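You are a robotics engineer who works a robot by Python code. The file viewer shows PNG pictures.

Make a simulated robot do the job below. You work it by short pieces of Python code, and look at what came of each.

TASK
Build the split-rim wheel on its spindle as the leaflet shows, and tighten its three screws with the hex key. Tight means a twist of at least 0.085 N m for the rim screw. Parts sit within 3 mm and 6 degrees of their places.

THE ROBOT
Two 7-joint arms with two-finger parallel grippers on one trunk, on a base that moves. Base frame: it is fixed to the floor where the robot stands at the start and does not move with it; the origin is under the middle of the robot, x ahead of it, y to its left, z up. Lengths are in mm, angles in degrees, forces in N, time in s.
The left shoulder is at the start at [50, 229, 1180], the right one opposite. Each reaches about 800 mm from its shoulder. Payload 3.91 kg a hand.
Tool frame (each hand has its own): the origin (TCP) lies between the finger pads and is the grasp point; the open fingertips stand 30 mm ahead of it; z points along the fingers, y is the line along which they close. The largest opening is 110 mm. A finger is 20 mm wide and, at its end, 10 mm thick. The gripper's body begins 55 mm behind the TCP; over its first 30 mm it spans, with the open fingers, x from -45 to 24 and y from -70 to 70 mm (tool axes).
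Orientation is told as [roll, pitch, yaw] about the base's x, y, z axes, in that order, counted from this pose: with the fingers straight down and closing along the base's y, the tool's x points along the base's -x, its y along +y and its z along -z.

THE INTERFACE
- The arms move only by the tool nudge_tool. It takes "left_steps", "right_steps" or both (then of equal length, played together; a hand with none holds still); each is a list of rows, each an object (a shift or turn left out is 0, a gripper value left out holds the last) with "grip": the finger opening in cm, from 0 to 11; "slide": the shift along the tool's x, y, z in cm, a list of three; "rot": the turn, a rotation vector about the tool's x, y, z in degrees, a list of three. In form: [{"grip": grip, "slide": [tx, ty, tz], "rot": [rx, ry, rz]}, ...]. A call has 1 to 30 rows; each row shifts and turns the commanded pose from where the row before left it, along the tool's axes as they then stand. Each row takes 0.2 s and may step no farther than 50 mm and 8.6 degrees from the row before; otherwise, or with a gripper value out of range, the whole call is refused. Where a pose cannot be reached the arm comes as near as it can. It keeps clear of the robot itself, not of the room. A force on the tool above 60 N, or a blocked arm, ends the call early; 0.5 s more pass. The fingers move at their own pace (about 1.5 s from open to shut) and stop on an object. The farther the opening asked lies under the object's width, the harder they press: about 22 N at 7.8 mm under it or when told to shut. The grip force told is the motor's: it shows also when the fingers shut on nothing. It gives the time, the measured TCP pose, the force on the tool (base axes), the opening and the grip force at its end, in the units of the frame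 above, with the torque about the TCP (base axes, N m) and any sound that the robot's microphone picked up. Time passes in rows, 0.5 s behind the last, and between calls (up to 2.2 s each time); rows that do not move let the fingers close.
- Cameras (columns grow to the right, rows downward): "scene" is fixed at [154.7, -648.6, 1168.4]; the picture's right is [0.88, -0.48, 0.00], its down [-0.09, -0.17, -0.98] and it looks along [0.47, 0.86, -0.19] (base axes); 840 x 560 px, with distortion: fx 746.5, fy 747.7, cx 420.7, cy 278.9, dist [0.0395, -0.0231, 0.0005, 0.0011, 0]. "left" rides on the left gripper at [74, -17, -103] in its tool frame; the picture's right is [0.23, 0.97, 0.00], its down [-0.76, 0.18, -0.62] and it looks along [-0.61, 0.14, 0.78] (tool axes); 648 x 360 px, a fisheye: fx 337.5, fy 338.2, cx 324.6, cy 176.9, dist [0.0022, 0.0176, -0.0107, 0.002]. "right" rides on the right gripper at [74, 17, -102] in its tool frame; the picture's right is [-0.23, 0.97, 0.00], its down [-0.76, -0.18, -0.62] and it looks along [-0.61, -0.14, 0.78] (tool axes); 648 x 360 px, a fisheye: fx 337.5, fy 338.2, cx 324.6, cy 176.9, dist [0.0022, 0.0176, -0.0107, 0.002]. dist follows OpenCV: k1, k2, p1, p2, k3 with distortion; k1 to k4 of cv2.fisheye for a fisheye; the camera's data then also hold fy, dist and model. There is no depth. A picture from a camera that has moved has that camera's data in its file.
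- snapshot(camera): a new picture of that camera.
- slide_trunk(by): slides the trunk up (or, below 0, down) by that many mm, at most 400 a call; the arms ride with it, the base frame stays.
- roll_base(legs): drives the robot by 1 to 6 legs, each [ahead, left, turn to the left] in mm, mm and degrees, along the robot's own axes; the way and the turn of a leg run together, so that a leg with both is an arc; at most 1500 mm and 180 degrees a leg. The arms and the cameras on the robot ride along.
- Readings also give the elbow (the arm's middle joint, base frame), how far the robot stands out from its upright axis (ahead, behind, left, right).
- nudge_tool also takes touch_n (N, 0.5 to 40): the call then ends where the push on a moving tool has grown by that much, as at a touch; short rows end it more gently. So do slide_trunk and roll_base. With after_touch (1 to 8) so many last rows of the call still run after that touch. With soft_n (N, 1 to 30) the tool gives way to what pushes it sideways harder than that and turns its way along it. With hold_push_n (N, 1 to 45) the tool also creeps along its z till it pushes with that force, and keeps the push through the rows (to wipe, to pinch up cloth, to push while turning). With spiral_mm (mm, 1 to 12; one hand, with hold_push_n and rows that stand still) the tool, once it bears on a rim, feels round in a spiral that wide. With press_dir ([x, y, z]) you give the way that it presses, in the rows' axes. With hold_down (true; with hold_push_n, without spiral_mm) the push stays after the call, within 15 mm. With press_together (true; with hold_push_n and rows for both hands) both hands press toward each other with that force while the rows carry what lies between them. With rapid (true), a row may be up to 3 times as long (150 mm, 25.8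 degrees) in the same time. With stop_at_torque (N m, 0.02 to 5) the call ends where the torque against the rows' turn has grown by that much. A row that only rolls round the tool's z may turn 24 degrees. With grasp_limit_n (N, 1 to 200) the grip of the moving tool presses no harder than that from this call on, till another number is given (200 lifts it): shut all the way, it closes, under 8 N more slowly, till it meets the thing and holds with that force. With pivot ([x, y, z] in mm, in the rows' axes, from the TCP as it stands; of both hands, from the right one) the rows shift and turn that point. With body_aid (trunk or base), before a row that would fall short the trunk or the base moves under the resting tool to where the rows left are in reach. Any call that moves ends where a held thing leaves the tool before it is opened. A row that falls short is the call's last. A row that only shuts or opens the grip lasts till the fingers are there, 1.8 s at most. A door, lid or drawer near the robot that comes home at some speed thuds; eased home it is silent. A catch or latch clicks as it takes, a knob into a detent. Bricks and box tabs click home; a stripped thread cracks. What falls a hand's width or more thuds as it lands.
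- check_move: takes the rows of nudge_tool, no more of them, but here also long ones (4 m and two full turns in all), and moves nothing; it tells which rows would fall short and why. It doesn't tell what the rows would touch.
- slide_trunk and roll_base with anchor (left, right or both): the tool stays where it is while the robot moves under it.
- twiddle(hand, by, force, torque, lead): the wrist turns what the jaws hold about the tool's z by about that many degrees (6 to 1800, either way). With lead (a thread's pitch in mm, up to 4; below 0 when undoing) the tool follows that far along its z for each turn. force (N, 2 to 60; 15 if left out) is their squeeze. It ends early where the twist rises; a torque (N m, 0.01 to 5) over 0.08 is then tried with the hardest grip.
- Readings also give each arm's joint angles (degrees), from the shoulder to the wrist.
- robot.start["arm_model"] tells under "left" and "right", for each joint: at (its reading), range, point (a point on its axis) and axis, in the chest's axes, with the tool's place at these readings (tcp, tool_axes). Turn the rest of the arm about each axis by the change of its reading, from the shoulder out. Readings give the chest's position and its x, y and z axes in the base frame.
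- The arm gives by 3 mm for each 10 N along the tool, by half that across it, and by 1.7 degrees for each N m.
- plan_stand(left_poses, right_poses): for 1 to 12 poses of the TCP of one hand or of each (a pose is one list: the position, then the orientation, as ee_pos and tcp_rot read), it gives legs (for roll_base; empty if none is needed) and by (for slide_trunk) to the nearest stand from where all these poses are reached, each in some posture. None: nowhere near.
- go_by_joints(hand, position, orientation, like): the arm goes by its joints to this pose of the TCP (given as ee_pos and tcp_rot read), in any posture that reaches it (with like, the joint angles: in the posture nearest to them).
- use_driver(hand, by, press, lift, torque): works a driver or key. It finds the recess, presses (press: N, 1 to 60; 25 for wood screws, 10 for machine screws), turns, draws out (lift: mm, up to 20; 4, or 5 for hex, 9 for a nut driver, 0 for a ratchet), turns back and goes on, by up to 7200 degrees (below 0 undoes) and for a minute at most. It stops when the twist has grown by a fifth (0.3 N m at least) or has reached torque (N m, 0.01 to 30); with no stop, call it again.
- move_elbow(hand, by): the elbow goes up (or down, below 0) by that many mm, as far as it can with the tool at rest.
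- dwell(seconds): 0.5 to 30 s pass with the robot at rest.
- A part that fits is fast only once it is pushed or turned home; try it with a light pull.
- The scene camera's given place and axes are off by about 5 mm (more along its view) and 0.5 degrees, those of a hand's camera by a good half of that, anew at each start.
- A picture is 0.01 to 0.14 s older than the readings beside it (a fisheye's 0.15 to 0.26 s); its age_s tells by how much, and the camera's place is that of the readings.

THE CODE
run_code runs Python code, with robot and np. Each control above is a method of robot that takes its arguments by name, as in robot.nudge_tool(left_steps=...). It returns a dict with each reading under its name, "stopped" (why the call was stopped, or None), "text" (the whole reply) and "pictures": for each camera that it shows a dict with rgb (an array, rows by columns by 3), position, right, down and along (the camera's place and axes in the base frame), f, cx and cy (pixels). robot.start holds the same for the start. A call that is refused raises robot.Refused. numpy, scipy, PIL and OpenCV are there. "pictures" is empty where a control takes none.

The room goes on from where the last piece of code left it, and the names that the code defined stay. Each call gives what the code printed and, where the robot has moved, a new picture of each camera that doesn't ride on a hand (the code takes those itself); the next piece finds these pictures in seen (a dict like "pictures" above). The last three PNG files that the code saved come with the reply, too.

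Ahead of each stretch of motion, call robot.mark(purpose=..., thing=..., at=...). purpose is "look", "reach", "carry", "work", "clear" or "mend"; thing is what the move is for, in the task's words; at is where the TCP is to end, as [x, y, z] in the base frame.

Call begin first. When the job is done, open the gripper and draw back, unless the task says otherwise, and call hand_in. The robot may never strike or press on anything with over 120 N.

Request:
begin()

```text
The code runs in /workdir/runs/start0.
clock: 0.0
left_ee_pos: [322.4, 422.4, 1135.2]
left_tcp_rot: [0.0, -0.1, 0.1]
left_contact_force: [0.7, -0.8, -0.9]
left_torque: [0.0, -0.01, 0.04]
left_grip_width: 110.2
left_gripper_force: 0.0
left_joint angles: [16.0, 110.5, -1.6, 114.5, 114.3, -95.0, 22.5]
left_elbow: [39.4, 519.1, 1290.3]
right_ee_pos: [498.9, -344.5, 1068.6]
right_tcp_rot: [0.0, 0.1, -0.1]
right_contact_force: [-0.4, 0.2, -0.8]
right_torque: [-0.03, -0.02, 0.04]
right_grip_width: 110.0
right_gripper_force: 0.2
right_joint angles: [101.2, 56.6, -91.9, 86.7, 95.8, -97.8, 30.4]
right_elbow: [235.9, -477.9, 1215.1]
trunk travel left (down, up): [-400.0, 103.0]
robot x, y, heading: [2.3, 1.2, -0.1]
stands out: [547.0, 295.0, 589.0, 538.0]
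chest position: [-0.2, -0.1, 1180.6]
chest axes: [[1.0, 0.0, 0.0], [0.0, 1.0, 0.0], [0.0, 0.0, 1.0]]
at 0 s; pictures: scene
```

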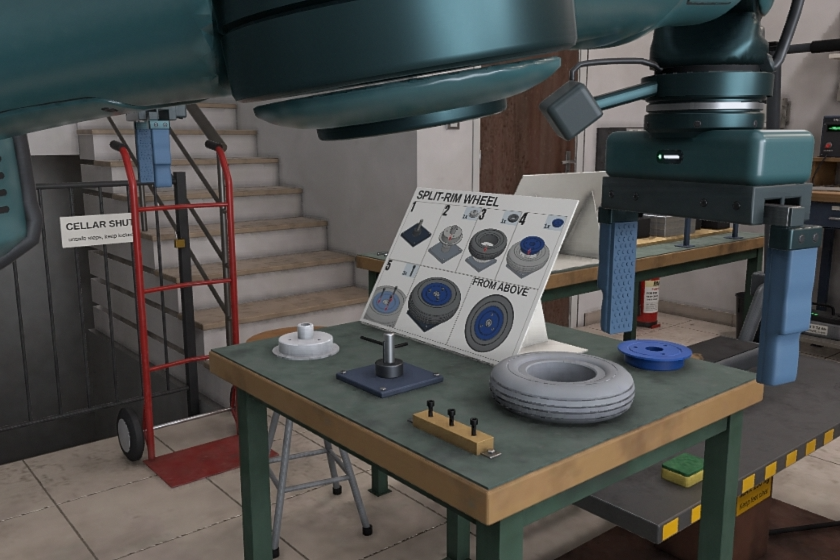

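```python
import numpy as np, cv2, os
from PIL import Image
print(robot.start.keys())
print(robot.start['arm_model'])
p=robot.start['pictures']
print({k:{a:b for a,b in v.items() if a!='rgb'} for k,v in p.items()})
sc=p['scene']['rgb']
L=robot.snapshot(camera='left'); R=robot.snapshot(camera='right')
print(L['text'])
print({a:b for a,b in L['pictures']['left'].items() if a!='rgb'})
Image.fromarray(sc[170:380,350:600]).resize((1250,1050),Image.BICUBIC).save('leaf.png')
Image.fromarray(np.vstack([L['pictures']['left']['rgb'],R['pictures']['right']['rgb']])).resize((1296,1440),Image.BICUBIC).save('hands.png')
Image.fromarray(sc[290:510,250:720]).resize((1410,660),Image.BICUBIC).save('tab.png')
```

```text
dict_keys(['stopped', 'text', 'clock', 'left_ee_pos', 'left_tcp_rot', 'left_contact_force', 'left_torque', 'left_grip_width', 'left_gripper_force', 'left_joint angles', 'left_elbow', 'right_ee_pos', 'right_tcp_rot', 'right_contact_force', 'right_torque', 'right_grip_width', 'right_gripper_force', 'right_joint angles', 'right_elbow', 'trunk travel left (down, up)', 'robot x, y, heading', 'stands out', 'chest position', 'chest axes', 'pictures', 'arm_model'])
{'left': {'at': [16.01, 110.55, -1.56, 114.54, 114.32, -95.01, 22.49], 'range': [[-66.0, 170.0], [-23.0, 147.0], [-147.0, 147.0], [2.0, 144.0], [-164.0, 164.0], [-115.0, 115.0], [-172.0, 172.0]], 'point': [[50.0, 164.6, 0.0], [50.0, 229.0, 0.0], [41.0, 316.1, 31.4], [39.3, 519.5, 109.6], [134.0, 500.1, 126.3], [321.8, 422.5, 144.3], [321.9, 422.6, 89.3]], 'axis': [[0.0, -1.0, 0.0], [0.9612, 0.0, 0.2758], [0.0968, -0.9364, -0.3374], [0.232, 0.3509, -0.9072], [-0.9207, 0.3802, -0.0884], [-0.3816, -0.9243, -0.0011], [-0.0013, -0.0006, 1.0]], 'slides': [False, False, False, False, False, False, False], 'tcp': [322.1, 422.7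, -45.7], 'tool_axes': [[-1.0, -0.0011, -0.0013], [-0.0011, 1.0, 0.0006], [0.0013, 0.0006, -1.0]]}, 'right': {'at': [101.23, 56.65, -91.87, 86.66, 95.76, -97.84, 30.37], 'range': [[-66.0, 170.0], [-23.0, 147.0], [-147.0, 147.0], [2.0, 144.0], [-164.0, 164.0], [-115.0, 115.0], [-172.0, 172.0]], 'point': [[50.0, -164.6, 0.0], [50.0, -229.0, 0.0], [100.1, -306.7, 10.0], [233.7, -477.0, 35.8], [325.6, -446.3, 50.9], [500.1, -344.3, 78.7], [500.1, -344.3, 23.7]], 'axis': [[0.0, -1.0, 0.0], [0.1947, 0.0, -0.9809], [0.5392, -0.8353, 0.107], [-0.1679, 0.018, 0.9856], [0.8553, 0.4999, 0.1365], [0.5046, -0.8634, -0.0001], [0.0001, 0.0001, -1.0]], 'slides': [False, False, False, False, False, False, False], 'tcp': [500.1, -344.3, -111.3], 'tool_axes': [[-1.0, 0.0011, -0.0001], [0.0011, 1.0, 0.0001], [0.0001, 0.0001, -1.0]]}}
{'scene': {'position': array([ 154.7, -648.6, 1168.4]), 'right': array([ 0.8798, -0.4754,  0.    ]), 'down': array([-0.0895, -0.1656, -0.9821]), 'along': array([ 0.4669,  0.8641, -0.1882]), 'f': 746.5, 'cx': 420.7, 'cy': 278.9, 'fy': 747.7, 'dist': array([ 0.0395, -0.0231,  0.0005,  0.0011,  0.    ]), 'model': 'radial', 'age_s': 0.033}, 'right': {'position': array([ 426.2, -324.9, 1169.7]), 'right': array([ 0.229 ,  0.9734, -0.    ]), 'down': array([ 0.7609, -0.1789,  0.6237]), 'along': array([ 0.6072, -0.1429, -0.7816]), 'f': 337.5, 'cx': 324.6, 'cy': 176.9, 'fy': 338.2, 'dist': array([ 0.0022,  0.0176, -0.0107,  0.002 ]), 'model': 'fisheye', 'age_s': 0.2}, 'left': {'position': array([ 248.1,  405.4, 1236.2]), 'right': array([-2.285e-01,  9.735e-01,  1.000e-04]), 'down': array([0.7605, 0.1784, 0.6243]), 'along': array([ 0.6078,  0.1427, -0.7812]), 'f': 337.5, 'cx': 324.6, 'cy': 176.9, 'fy': 338.2, 'dist': array([ 0.0022,  0.0176, -0.0107,  0.002 ]), 'model': 'fisheye',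 'age_s': 0.175}}
taken
{'position': array([ 248.1,  405.4, 1236.2]), 'right': array([-2.285e-01,  9.735e-01,  1.000e-04]), 'down': array([0.7605, 0.1784, 0.6243]), 'along': array([ 0.6078,  0.1427, -0.7812]), 'f': 337.5, 'cx': 324.6, 'cy': 176.9, 'fy': 338.2, 'dist': array([ 0.0022,  0.0176, -0.0107,  0.002 ]), 'model': 'fisheye', 'age_s': 0.175}
at 0 s; pictures: leaf.png, hands.png, tab.png
```

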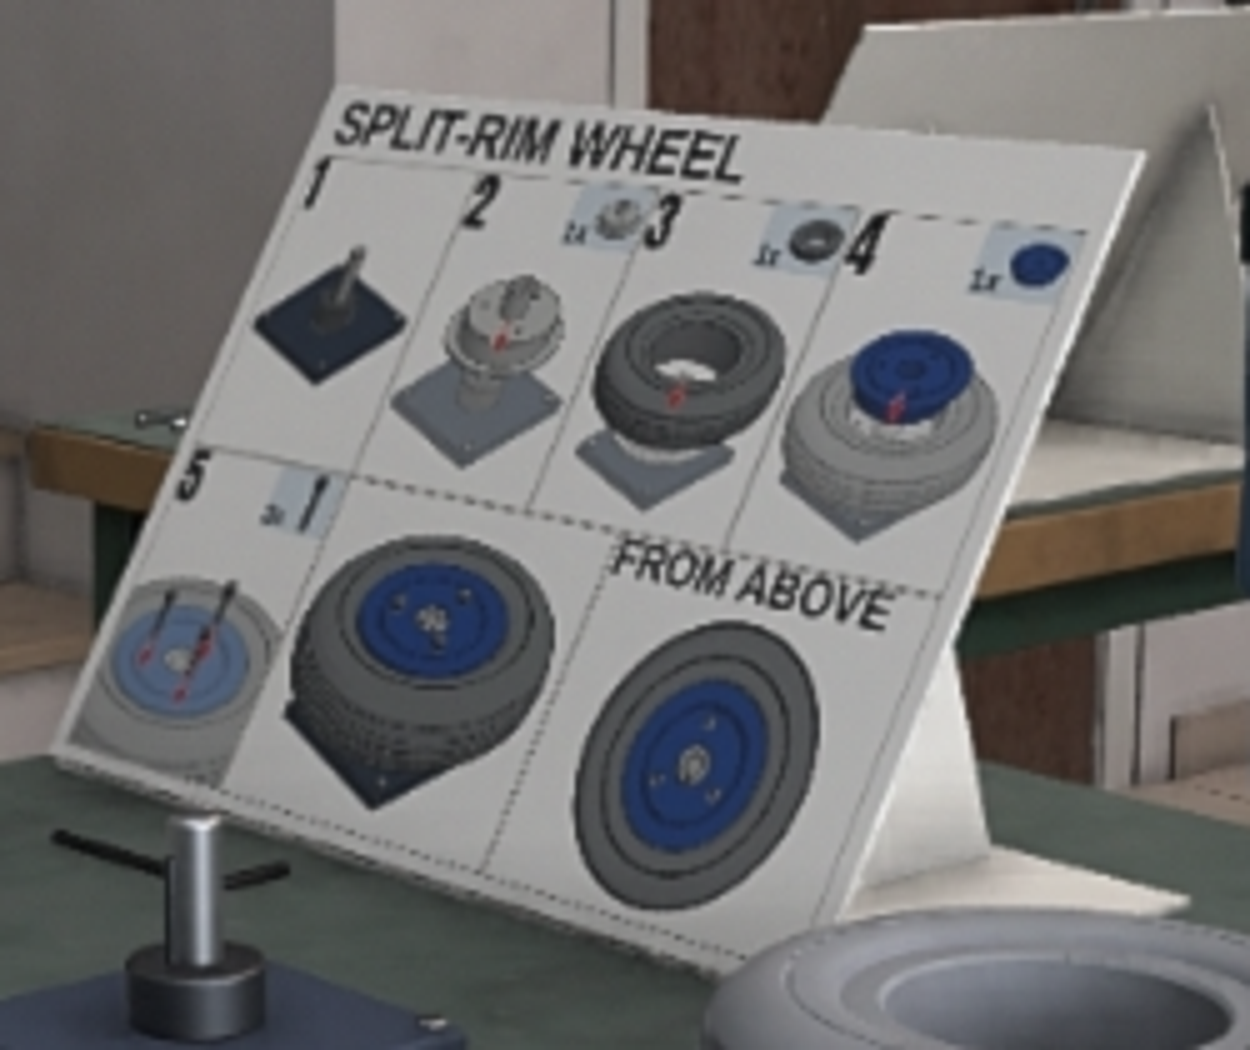

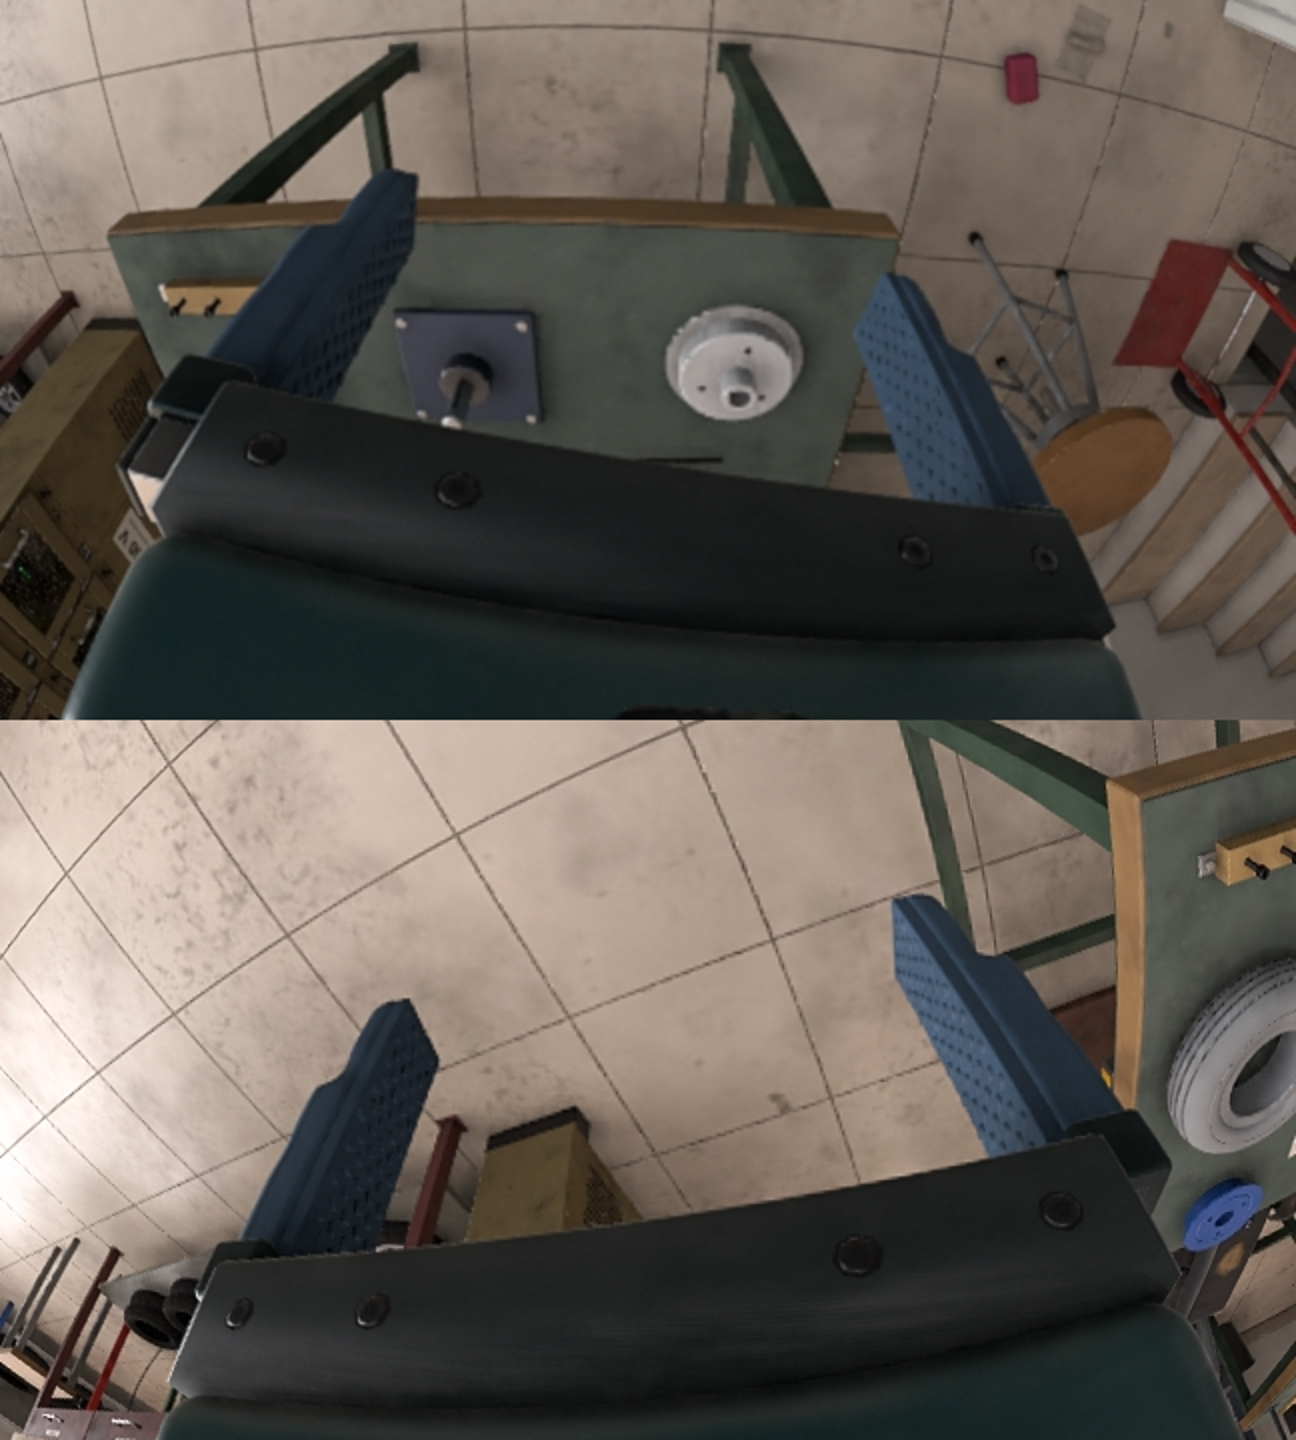

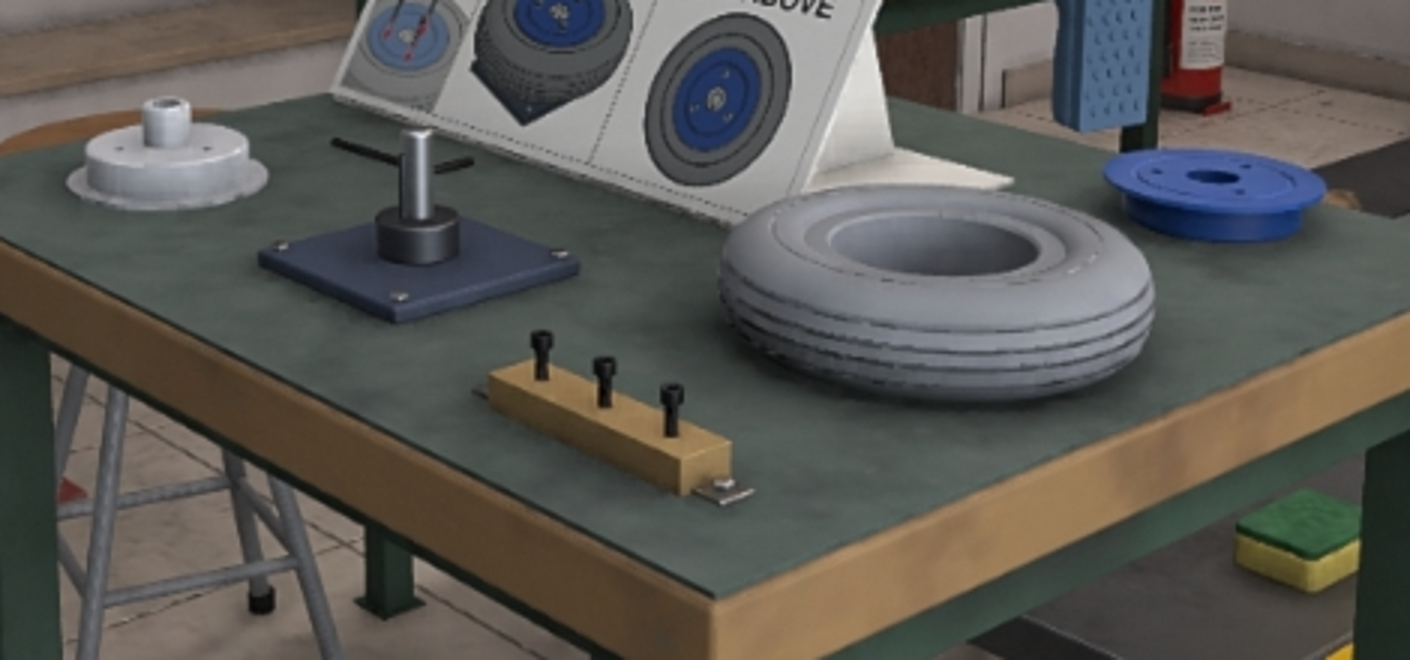

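```python
from scipy.spatial.transform import Rotation as Rot
from scipy.optimize import least_squares
def KK(c): return np.array([[c['f'],0,c['cx']],[0,c['fy'],c['cy']],[0,0,1.]])
def RR(c): return np.array([c['right'],c['down'],c['along']],float)
def ray(c,uv):
    uv=np.array(uv,float).reshape(-1,1,2)
    if c['model']=='fisheye':
        x=(uv[:,0,0]-c['cx'])/c['f']; y=(uv[:,0,1]-c['cy'])/c['fy']
        td=np.hypot(x,y); t=td.copy(); k=c['dist']
        for i in range(20):
            t=td/(1+k[0]*t**2+k[1]*t**4+k[2]*t**6+k[3]*t**8)
        s=np.sin(t)/np.maximum(td,1e-12)
        d=np.c_[x*s,y*s,np.cos(t)]
    else:
        n=cv2.undistortPoints(uv,KK(c),np.array(c['dist'],float))[:,0,:]
        d=np.c_[n,np.ones(len(n))]
    d=d@RR(c); d/=np.linalg.norm(d,axis=1)[:,None]
    return d
def proj(c,P):
    P=np.array(P,float).reshape(-1,3)
    q=(P-c['position'])@RR(c).T
    k=c['dist']
    if c['model']=='fisheye':
        r=np.hypot(q[:,0],q[:,1]); t=np.arctan2(r,q[:,2])
        td=t*(1+k[0]*t**2+k[1]*t**4+k[2]*t**6+k[3]*t**8)
        s=td/np.maximum(r,1e-9)
        return np.c_[q[:,0]*s*c['f']+c['cx'],q[:,1]*s*c['fy']+c['cy']]
    x=q[:,0]/q[:,2]; y=q[:,1]/q[:,2]; r2=x*x+y*y
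    rad=1+k[0]*r2+k[1]*r2**2+k[4]*r2**3
    xd=x*rad+2*k[2]*x*y+k[3]*(r2+2*x*x); yd=y*rad+k[2]*(r2+2*y*y)+2*k[3]*x*y
    return np.c_[xd*c['f']+c['cx'],yd*c['fy']+c['cy']]
def onz(c,uv,z):
    d=ray(c,uv); t=(z-c['position'][2])/d[:,2]
    return c['position']+d*t[:,None]
def tri(obs):
    A=np.zeros((3,3)); b=np.zeros(3)
    for c,uv in obs:
        d=ray(c,uv)[0]; M=np.eye(3)-np.outer(d,d); A+=M; b+=M@c['position']
    P=np.linalg.solve(A,b)
    return P.round(1),[(proj(c,P)[0]-uv).round(1) for c,uv in obs]
def snap(cam,n=6):
    ims=[]
    for i in range(n):
        c=robot.snapshot(camera=cam)['pictures'][cam]; ims.append(c['rgb'].astype(float))
    c=dict(c); c['rgb']=np.clip(np.mean(ims,0)+.5,0,255).astype(np.uint8)
    return c
def crop(c,x0,y0,x1,y1,s,name=None,pts=None,gam=1,grid=20,lines=None):
    im=c['rgb'][y0:y1,x0:x1]
    if gam!=1: im=(255*(im/255.)**gam).astype(np.uint8)
    im=cv2.resize(im,None,fx=s,fy=s,interpolation=cv2.INTER_CUBIC)
    f=lambda u,v:(int(round((u-x0+.5)*s-.5)),int(round((v-y0+.5)*s-.5)))
    if grid:
        for u in range((x0//grid+1)*grid,x1,grid):
            cv2.line(im,(f(u,0)[0],0),(f(u,0)[0],8),(255,255,0),1); cv2.putText(im,str(u),(f(u,0)[0]-12,22),0,.42,(255,255,0),1)
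        for v in range((y0//grid+1)*grid,y1,grid):
            cv2.line(im,(0,f(0,v)[1]),(8,f(0,v)[1]),(255,255,0),1); cv2.putText(im,str(v),(10,f(0,v)[1]+4),0,.42,(255,255,0),1)
    if pts is not None:
        for u,v in pts: cv2.circle(im,f(u,v),1,(255,0,0),-1)
    if name: Image.fromarray(im).save(name)
    return im
def ortho(c,x0,x1,y0,y1,z,s,name=None,grid=20,gam=1):
    # up = +x, right = -y
    xs=x1-(np.arange(int((x1-x0)*s)))/s; ys=y1-(np.arange(int((y1-y0)*s)))/s
    X,Y=np.meshgrid(xs,ys,indexing='ij')
    uv=proj(c,np.c_[X.ravel(),Y.ravel(),np.full(X.size,z)]).astype(np.float32).reshape(X.shape+(2,))
    im=cv2.remap(c['rgb'],uv[...,0],uv[...,1],cv2.INTER_CUBIC)
    if gam!=1: im=(255*(im/255.)**gam).astype(np.uint8)
    if grid:
        for x in range(int(np.ceil(x0/grid))*grid,int(x1),grid):
            r=int((x1-x)*s); cv2.line(im,(0,r),(10,r),(255,255,0),1); cv2.putText(im,str(x),(12,r+4),0,.42,(255,255,0),1)
        for y in range(int(np.ceil(y0/grid))*grid,int(y1),grid):
            r=int((y1-y)*s); cv2.line(im,(r,0),(r,10),(255,255,0),1); cv2.putText(im,str(y),(r-12,24),0,.42,(255,255,0),1)
    if name: Image.fromarray(im).save(name)
    return im
S0=snap('scene',10); L0=snap('left',10); R0=snap('right',10)
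crop(S0,260,305,460,405,7,'a.png',grid=10)
crop(L0,180,130,420,250,6,'b.png',grid=10)
crop(S0,400,330,710,500,5,'c.png',grid=10)
```

```text
at 0 s; pictures: a.png, b.png, c.png
```

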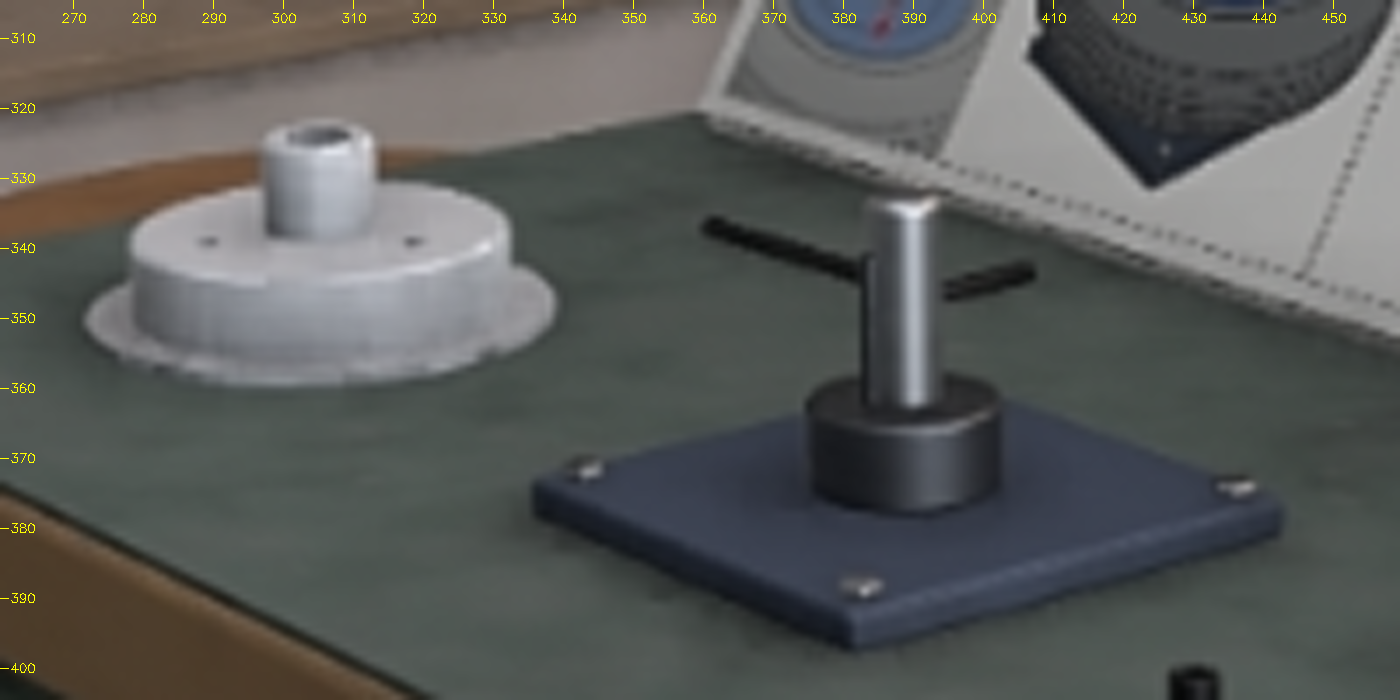

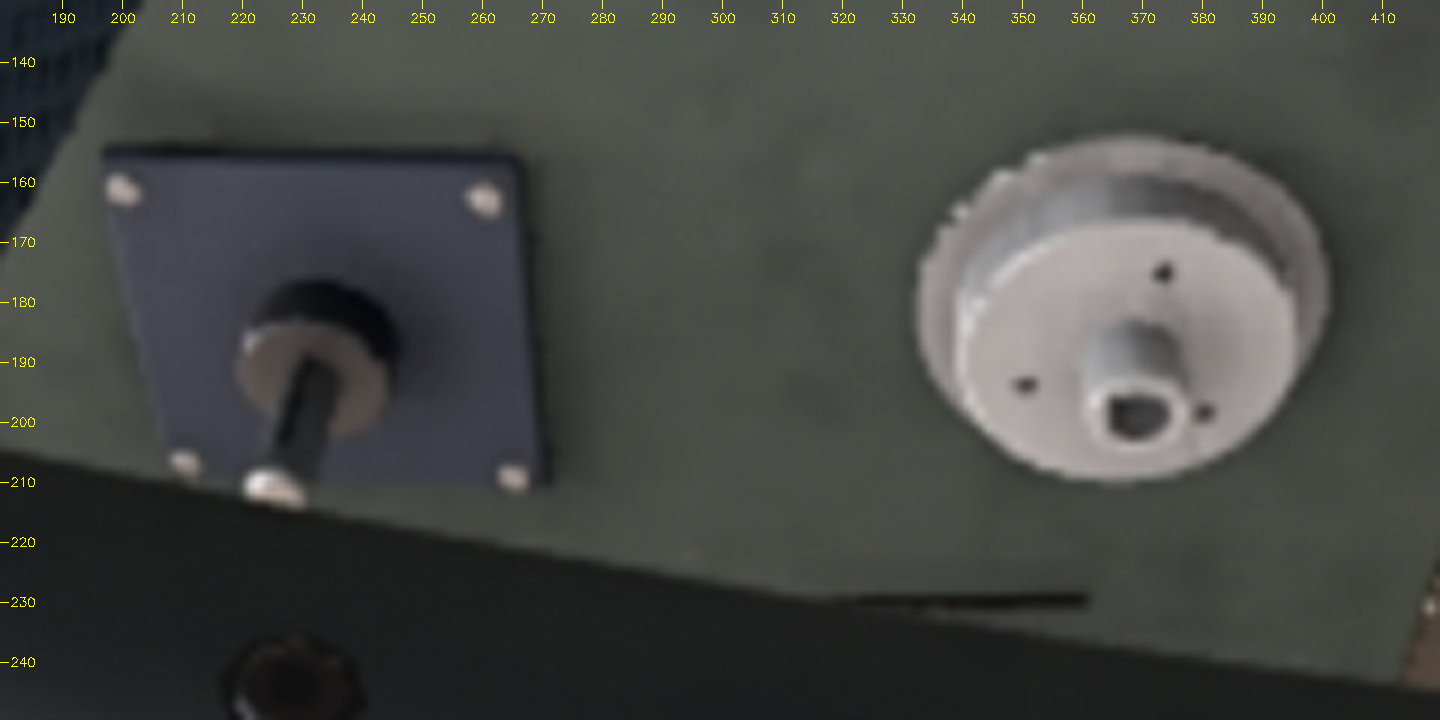

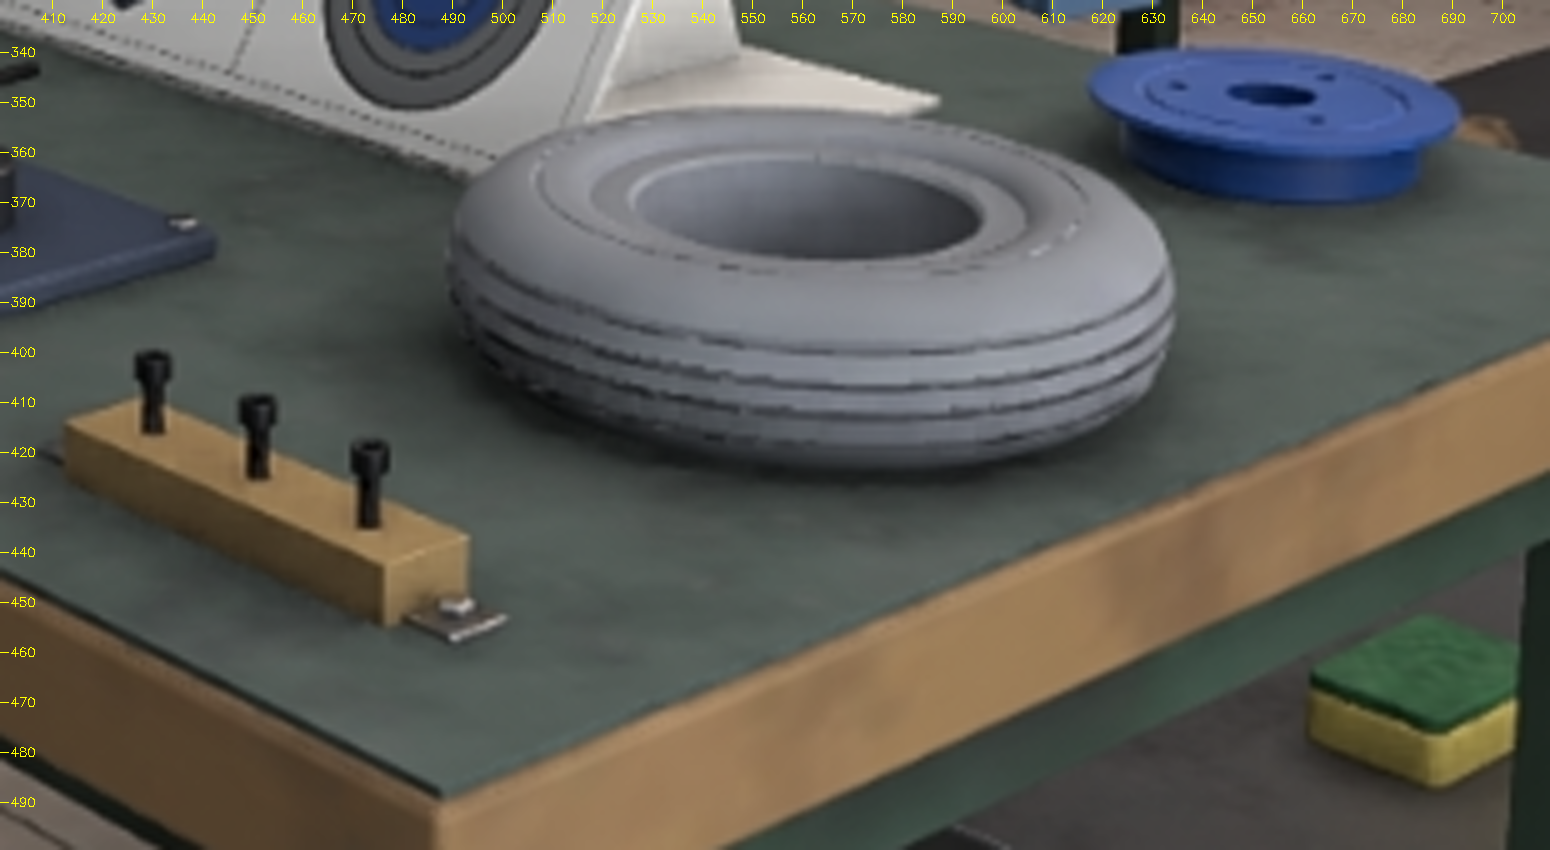

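```python
pairs={'bolt nl':((343.5,371.5),(260.3,163)),'bolt nr':((382.5,388.3),(200,161.3)),'bolt fr':((436,374),(210.3,206.8)),
'spindle top':((388.7,333.3),(225.3,211.5)),'hub top':((305,324),(369.3,198.8)),'h1':((289.3,339.2),(373.4,175)),'h2':((318.6,339.2),(350.6,193.8)),'keyend':((360.5,337),(361,229.7))}
for k,(a,b) in pairs.items(): print(k,tri([(S0,a),(L0,b)]))
crop(R0,530,0,648,280,5,'a.png',grid=10)
crop(L0,40,95,200,180,8,'b.png',grid=10)
src=np.float32([[416.5,187],[578.5,200],[516,374],[360.3,321]])
dst=np.float32([[0,0],[1500,0],[1500,1050],[0,1050]])
H=cv2.getPerspectiveTransform(src,dst)
Image.fromarray(cv2.warpPerspective(S0['rgb'],H,(1500,1050),flags=cv2.INTER_CUBIC)).save('c.png')
```

```text
bolt nl (array([574.1, 377.8, 812.2]), [array([-0.1,  0. ]), array([-0. ,  0.1])])
bolt nr (array([593. , 278.5, 812.3]), [array([-0.2,  0.1]), array([-0.1,  0.2])])
bolt fr (array([692.1, 297.4, 812.9]), [array([-0.1,  0.1]), array([-0. ,  0.1])])
spindle top (array([632. , 337.3, 874.6]), [array([-0.3,  0.2]), array([-0.1,  0.3])])
hub top (array([576.6, 554.5, 847.8]), [array([ 0.1, -0.1]), array([ 0. , -0.2])])
h1 (array([547.3, 554.2, 824.4]), [array([ 0. , -0.1]), array([-0., -0.])])
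h2 (array([592. , 529.8, 824.8]), [array([ 0.3, -0.3]), array([ 0.1, -0.4])])
keyend (array([693. , 581.1, 803.3]), [array([ 0.3, -0.3]), array([ 0.1, -0.4])])
at 0 s; pictures: a.png, b.png, c.png
```

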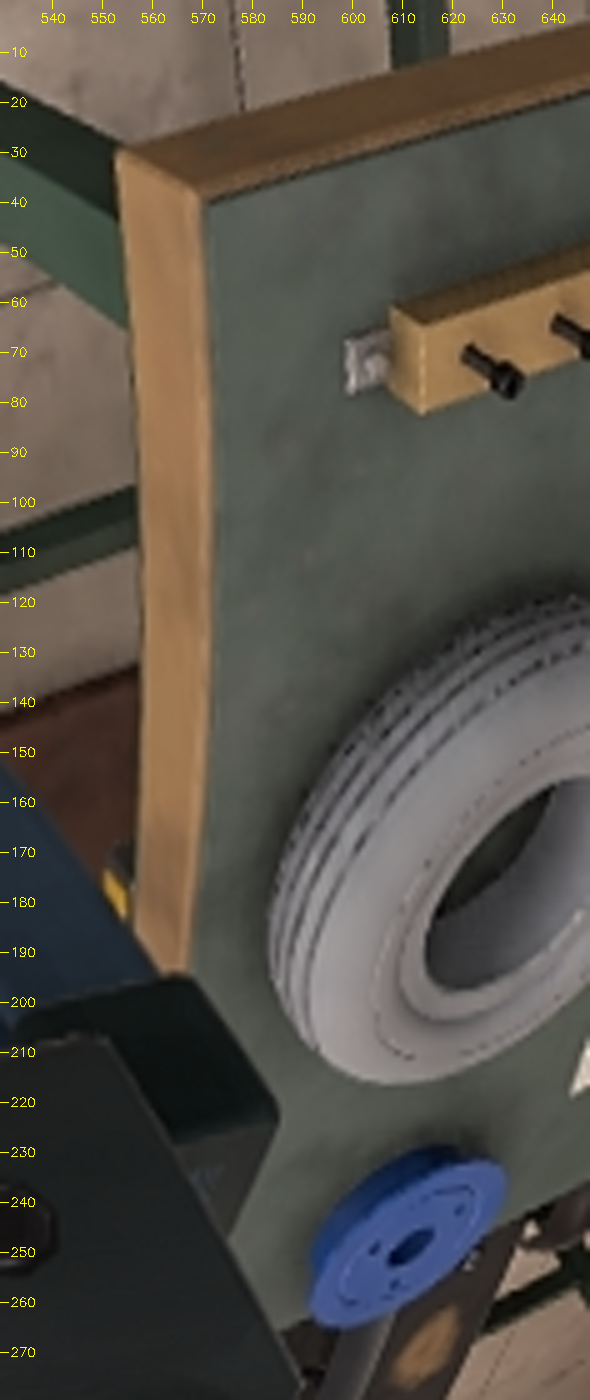

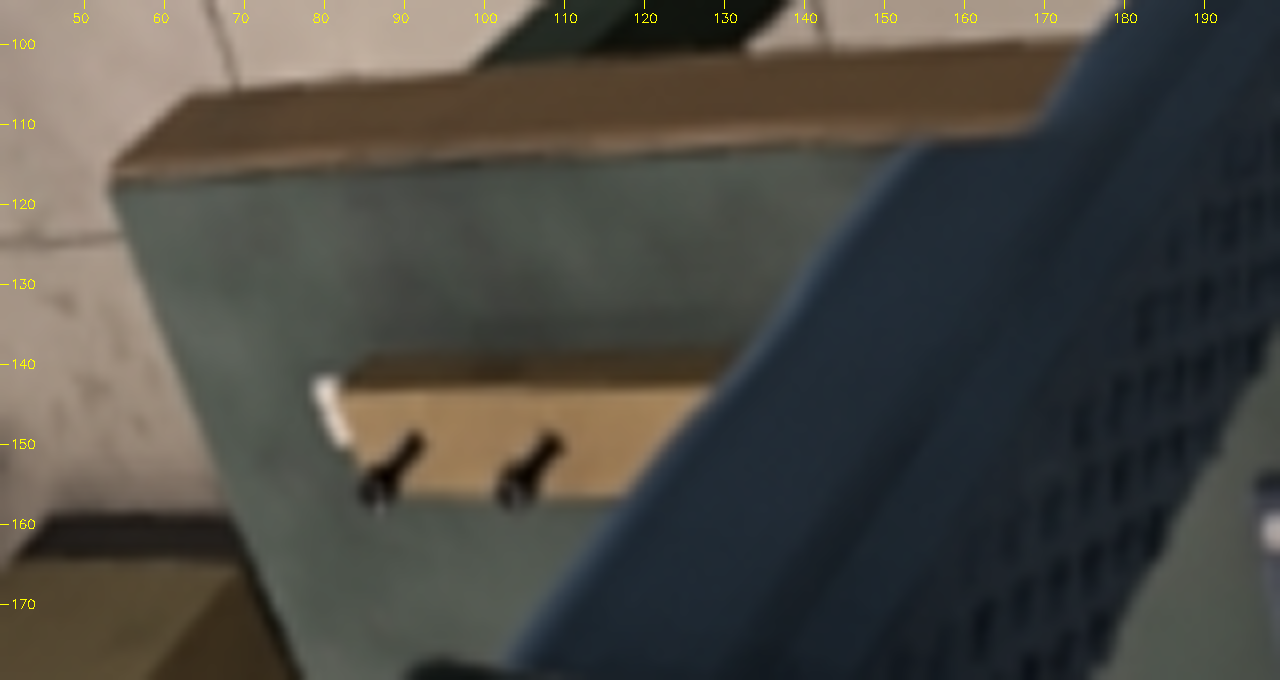

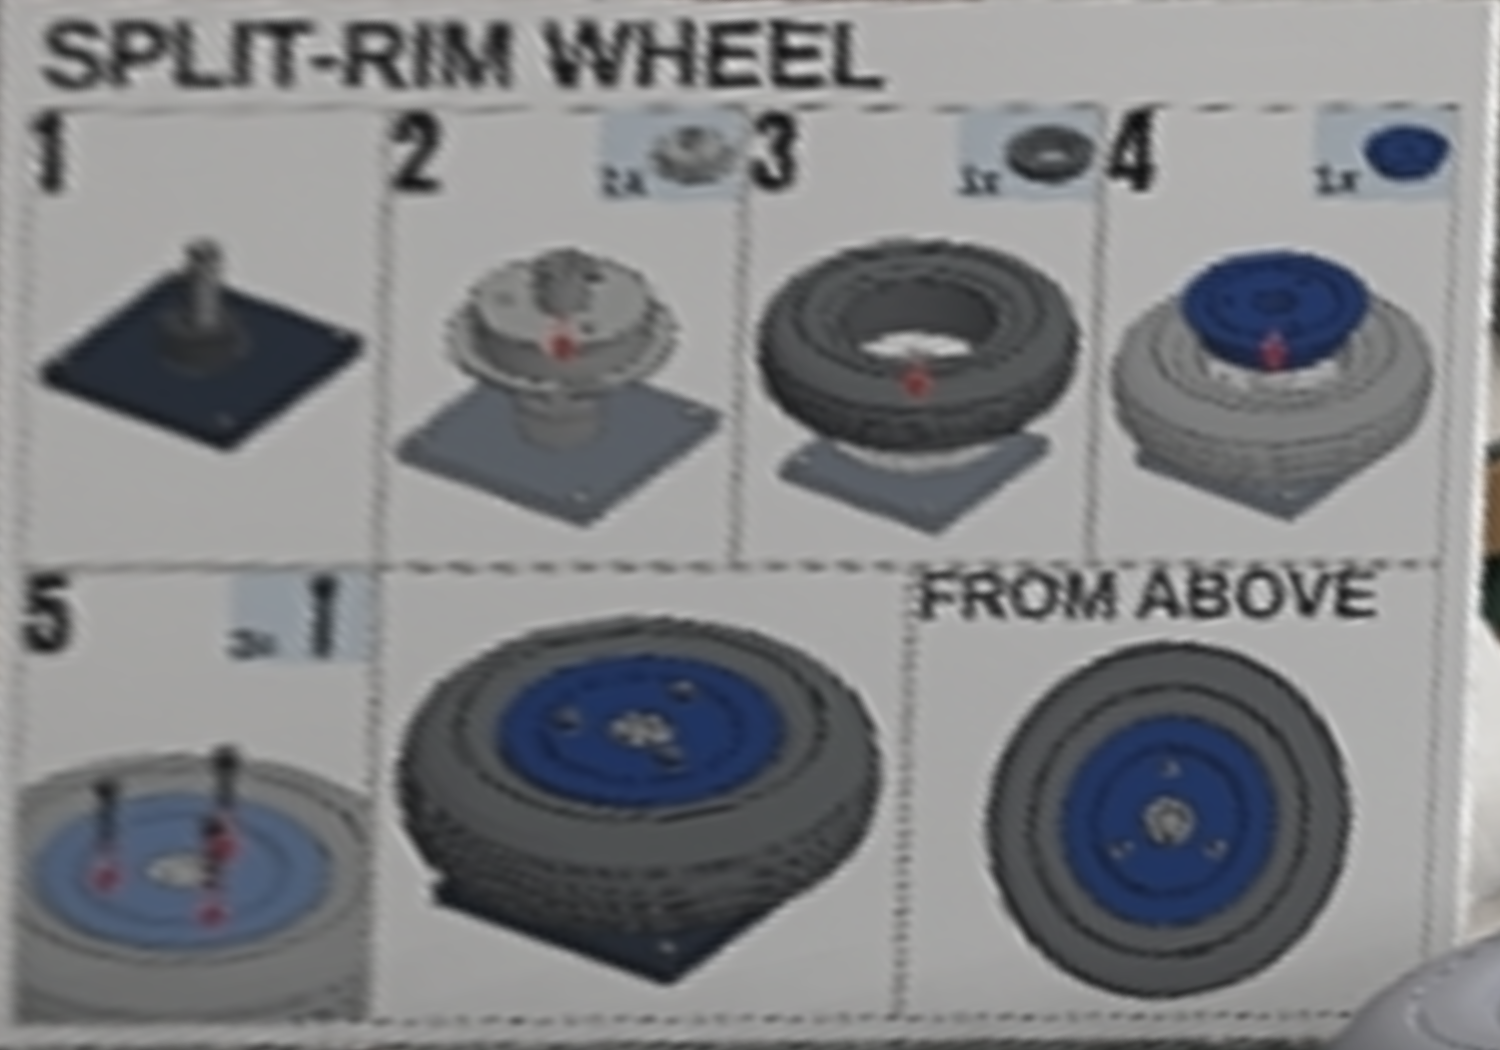

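```python
print('corner',tri([(S0,(487.5,489.5)),(R0,(570,40)),(L0,(54,117.5))]))
print('screw3',tri([(S0,(473.5,418.5)),(R0,(631.5,76.5)),(L0,(86.5,156))]))
print('screw3 base',tri([(S0,(473.3,434.5)),(R0,(623,70)),(L0,(91.5,149.5))]))
print('screw2',tri([(S0,(451,409.7)),(L0,(104,156))]))
print('blue c',tri([(S0,(653.7,348.5)),(R0,(611.5,248.5))]))
for z in (800,):
    print('corners',onz(S0,[(487.5,489.5),(210,348),(762,376),(360,321),(516,374),(587,350)],z).round())
    print('key',onz(S0,[(360.5,337),(390,347.5),(407,343.3)],z+3).round())
print('tyre',onz(S0,[(561.5,371.5)],845).round())
ortho(S0,440,1000,-50,700,800,1.7,'a.png',grid=50)
ortho(L0,440,760,200,680,822,3,'b.png',grid=20)
crop(L0,325,145,410,215,14,'c.png',grid=10)
```

```text
corner (array([569.5, -28.9, 795.9]), [array([-0.8,  1.7]), array([0.8, 0.8]), array([-0.4,  0.3])])
screw3 (array([611.9,  66.2, 834.5]), [array([-0.5,  1.7]), array([0.7, 0.1]), array([-0.4,  0.9])])
screw3 base (array([611.2,  65.7, 815.1]), [array([-0.8,  1.4]), array([0.4, 0.4]), array([-0.3,  0.6])])
screw2 (array([603.8, 106.1, 834.6]), [array([-0.9,  1. ]), array([-0.3,  0.9])])
blue c (array([1026.6,  185.9,  836.3]), [array([ 0.4, -0.2]), array([ 0.1, -0.2])])
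corners [[ 568.  -33.  800.]
 [ 434.  651.  800.]
 [1155.   86.  800.]
 [ 745.  703.  800.]
 [ 823.  273.  800.]
 [1011.  324.  800.]]
key [[692. 580. 803.]
 [710. 492. 803.]
 [748. 502. 803.]]
tyre [[804. 139. 845.]]
at 0 s; pictures: a.png, b.png, c.png
```

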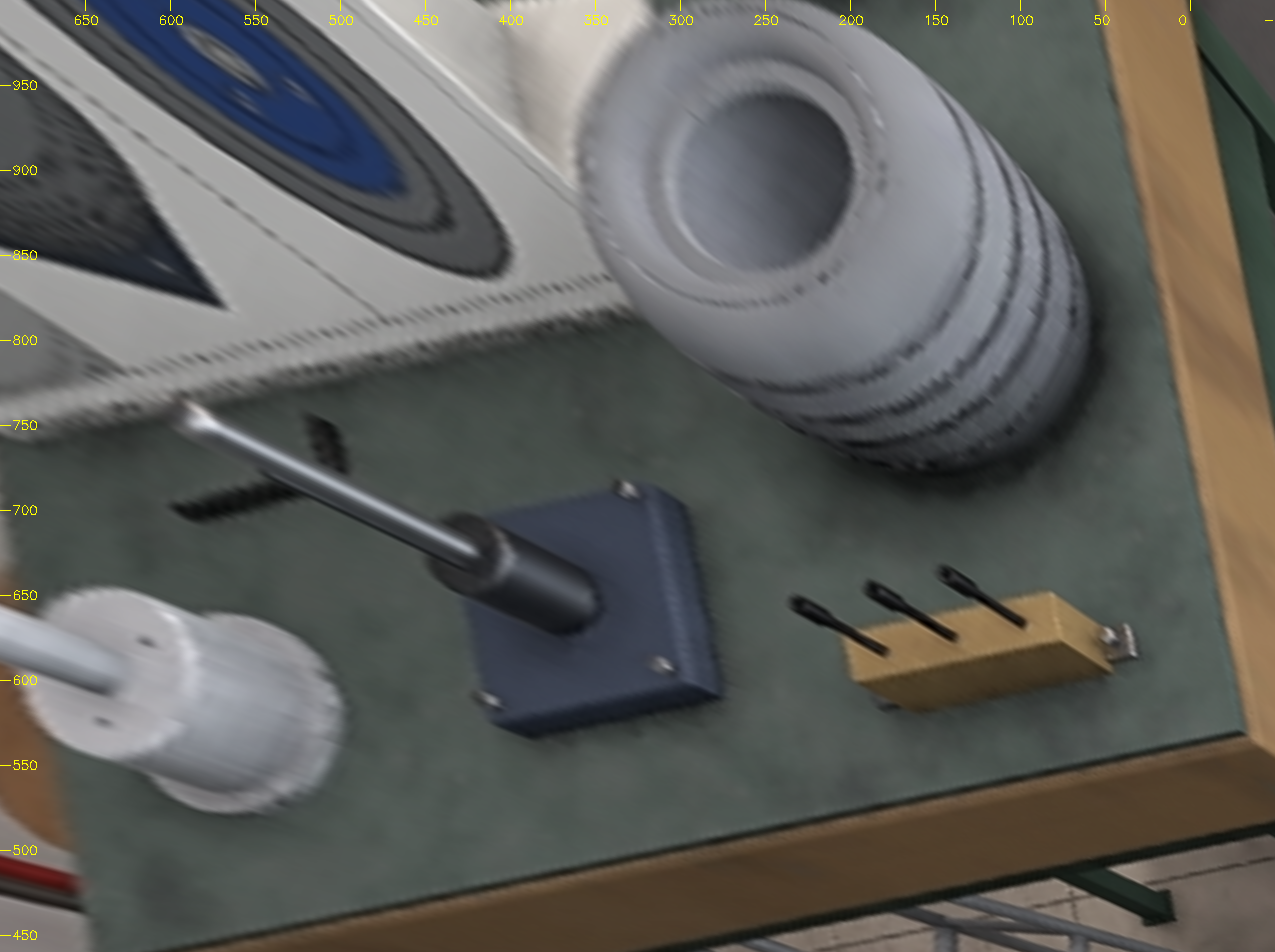

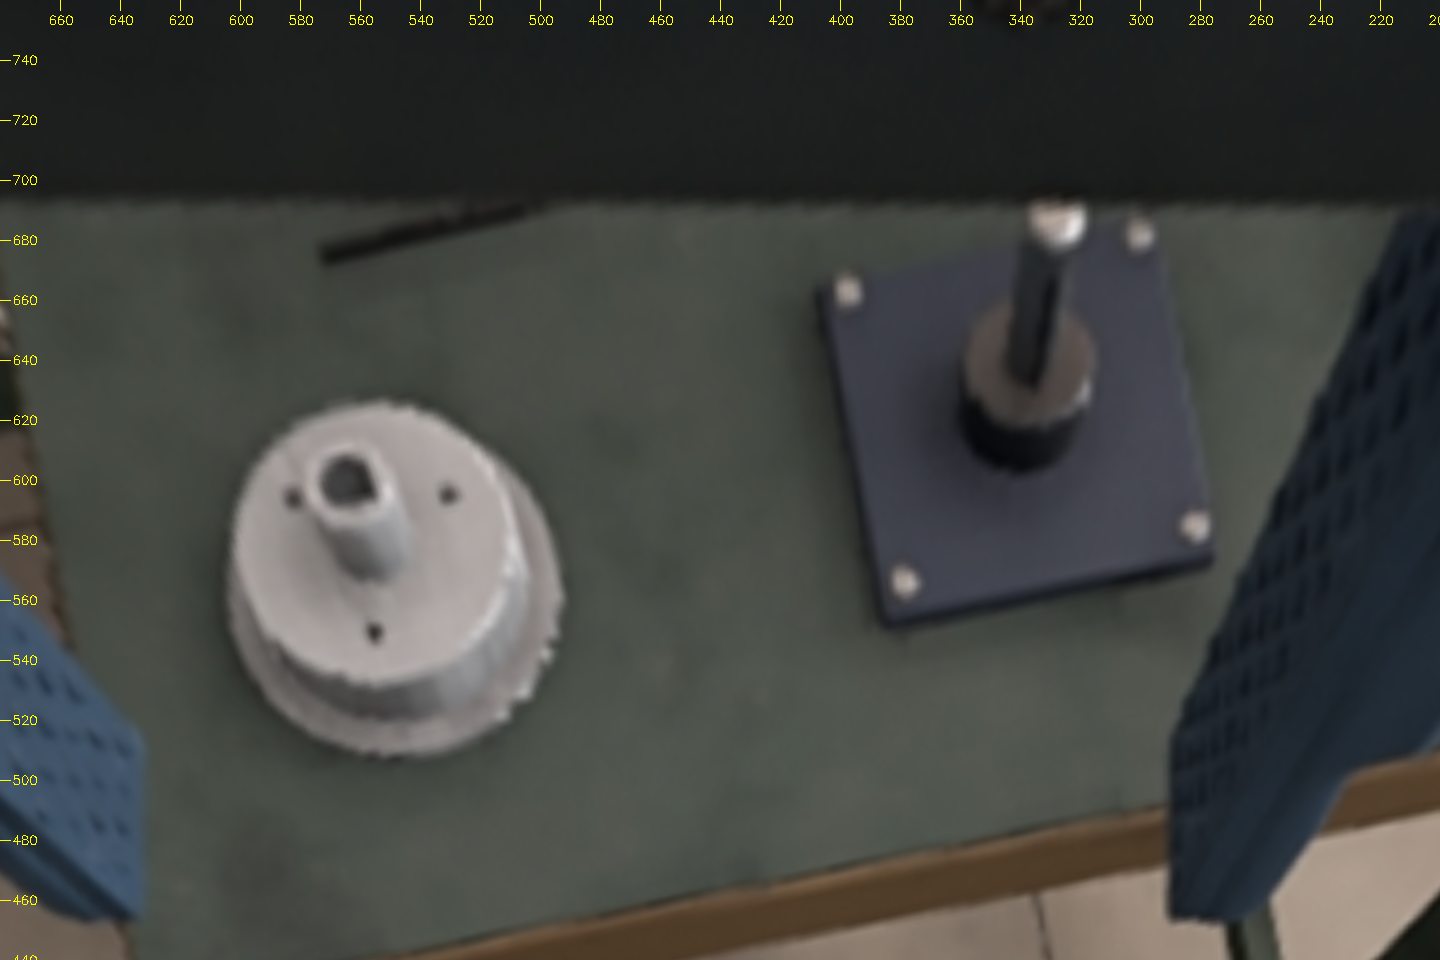

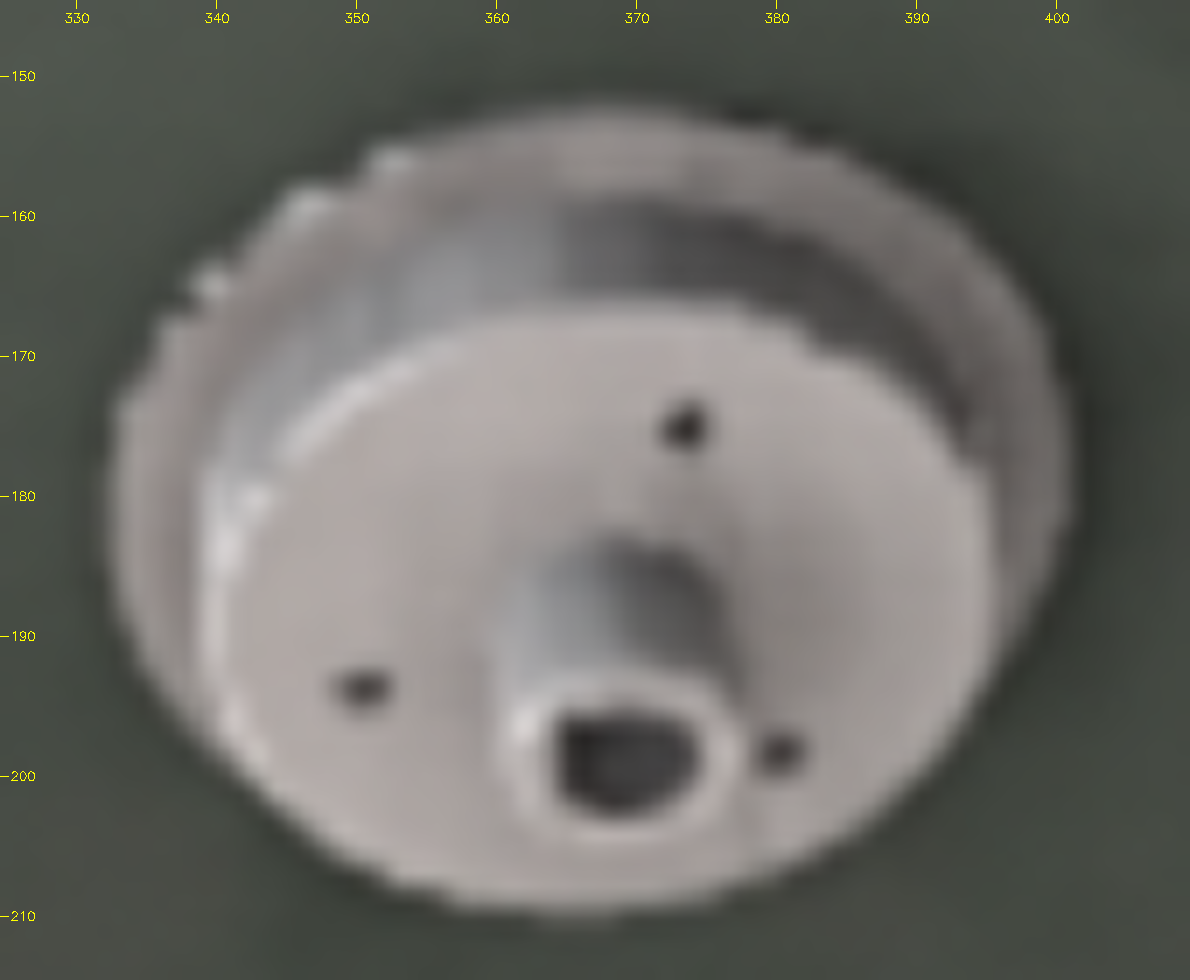

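```python
a=ortho(R0,-200,2200,-1500,900,0,0.32,None,grid=200)
b=ortho(L0,-200,2200,-900,1500,0,0.32,None,grid=200)
Image.fromarray(np.hstack([b,a])).save('a.png')
crop(S0,420,280,840,560,3,'b.png',grid=20)
def ps(**k):
    try:
        r=robot.plan_stand(**k); print(r['text'] if r else r); return r
    except Exception as e: print('EX',e)
ps(left_poses=[[577,554,865,0,0,0],[633,338,900,0,0,-49]])
ps(left_poses=[[577,554,865,0,0,0],[633,338,900,0,0,-49]],right_poses=[[740,139,860,0,0,90],[600,270,900,0,0,90]])
ps(right_poses=[[1010,186,850,0,0,90]])
ps(left_poses=[[1010,186,850,0,0,90]])
ps(right_poses=[[1010,186,850,0,0,90],[633,338,900,0,0,90]])
ps(left_poses=[[1010,186,850,0,0,90],[633,338,900,0,0,90]])
```

```text
legs: [[150.0, 75.0, 0.0]]
by: 0.0
legs: [[300.0, 150.0, 0.0]]
by: 0.0
legs: [[300.0, 225.0, 0.0], [0.0, 0.0, 60.0]]
by: -100.0
legs: [[675.0, -375.0, 0.0]]
by: 0.0
legs: [[300.0, 150.0, 0.0], [0.0, 0.0, 60.0]]
by: -100.0
legs: [[600.0, -375.0, 0.0]]
by: -100.0
at 0 s; pictures: scene, a.png, b.png
```

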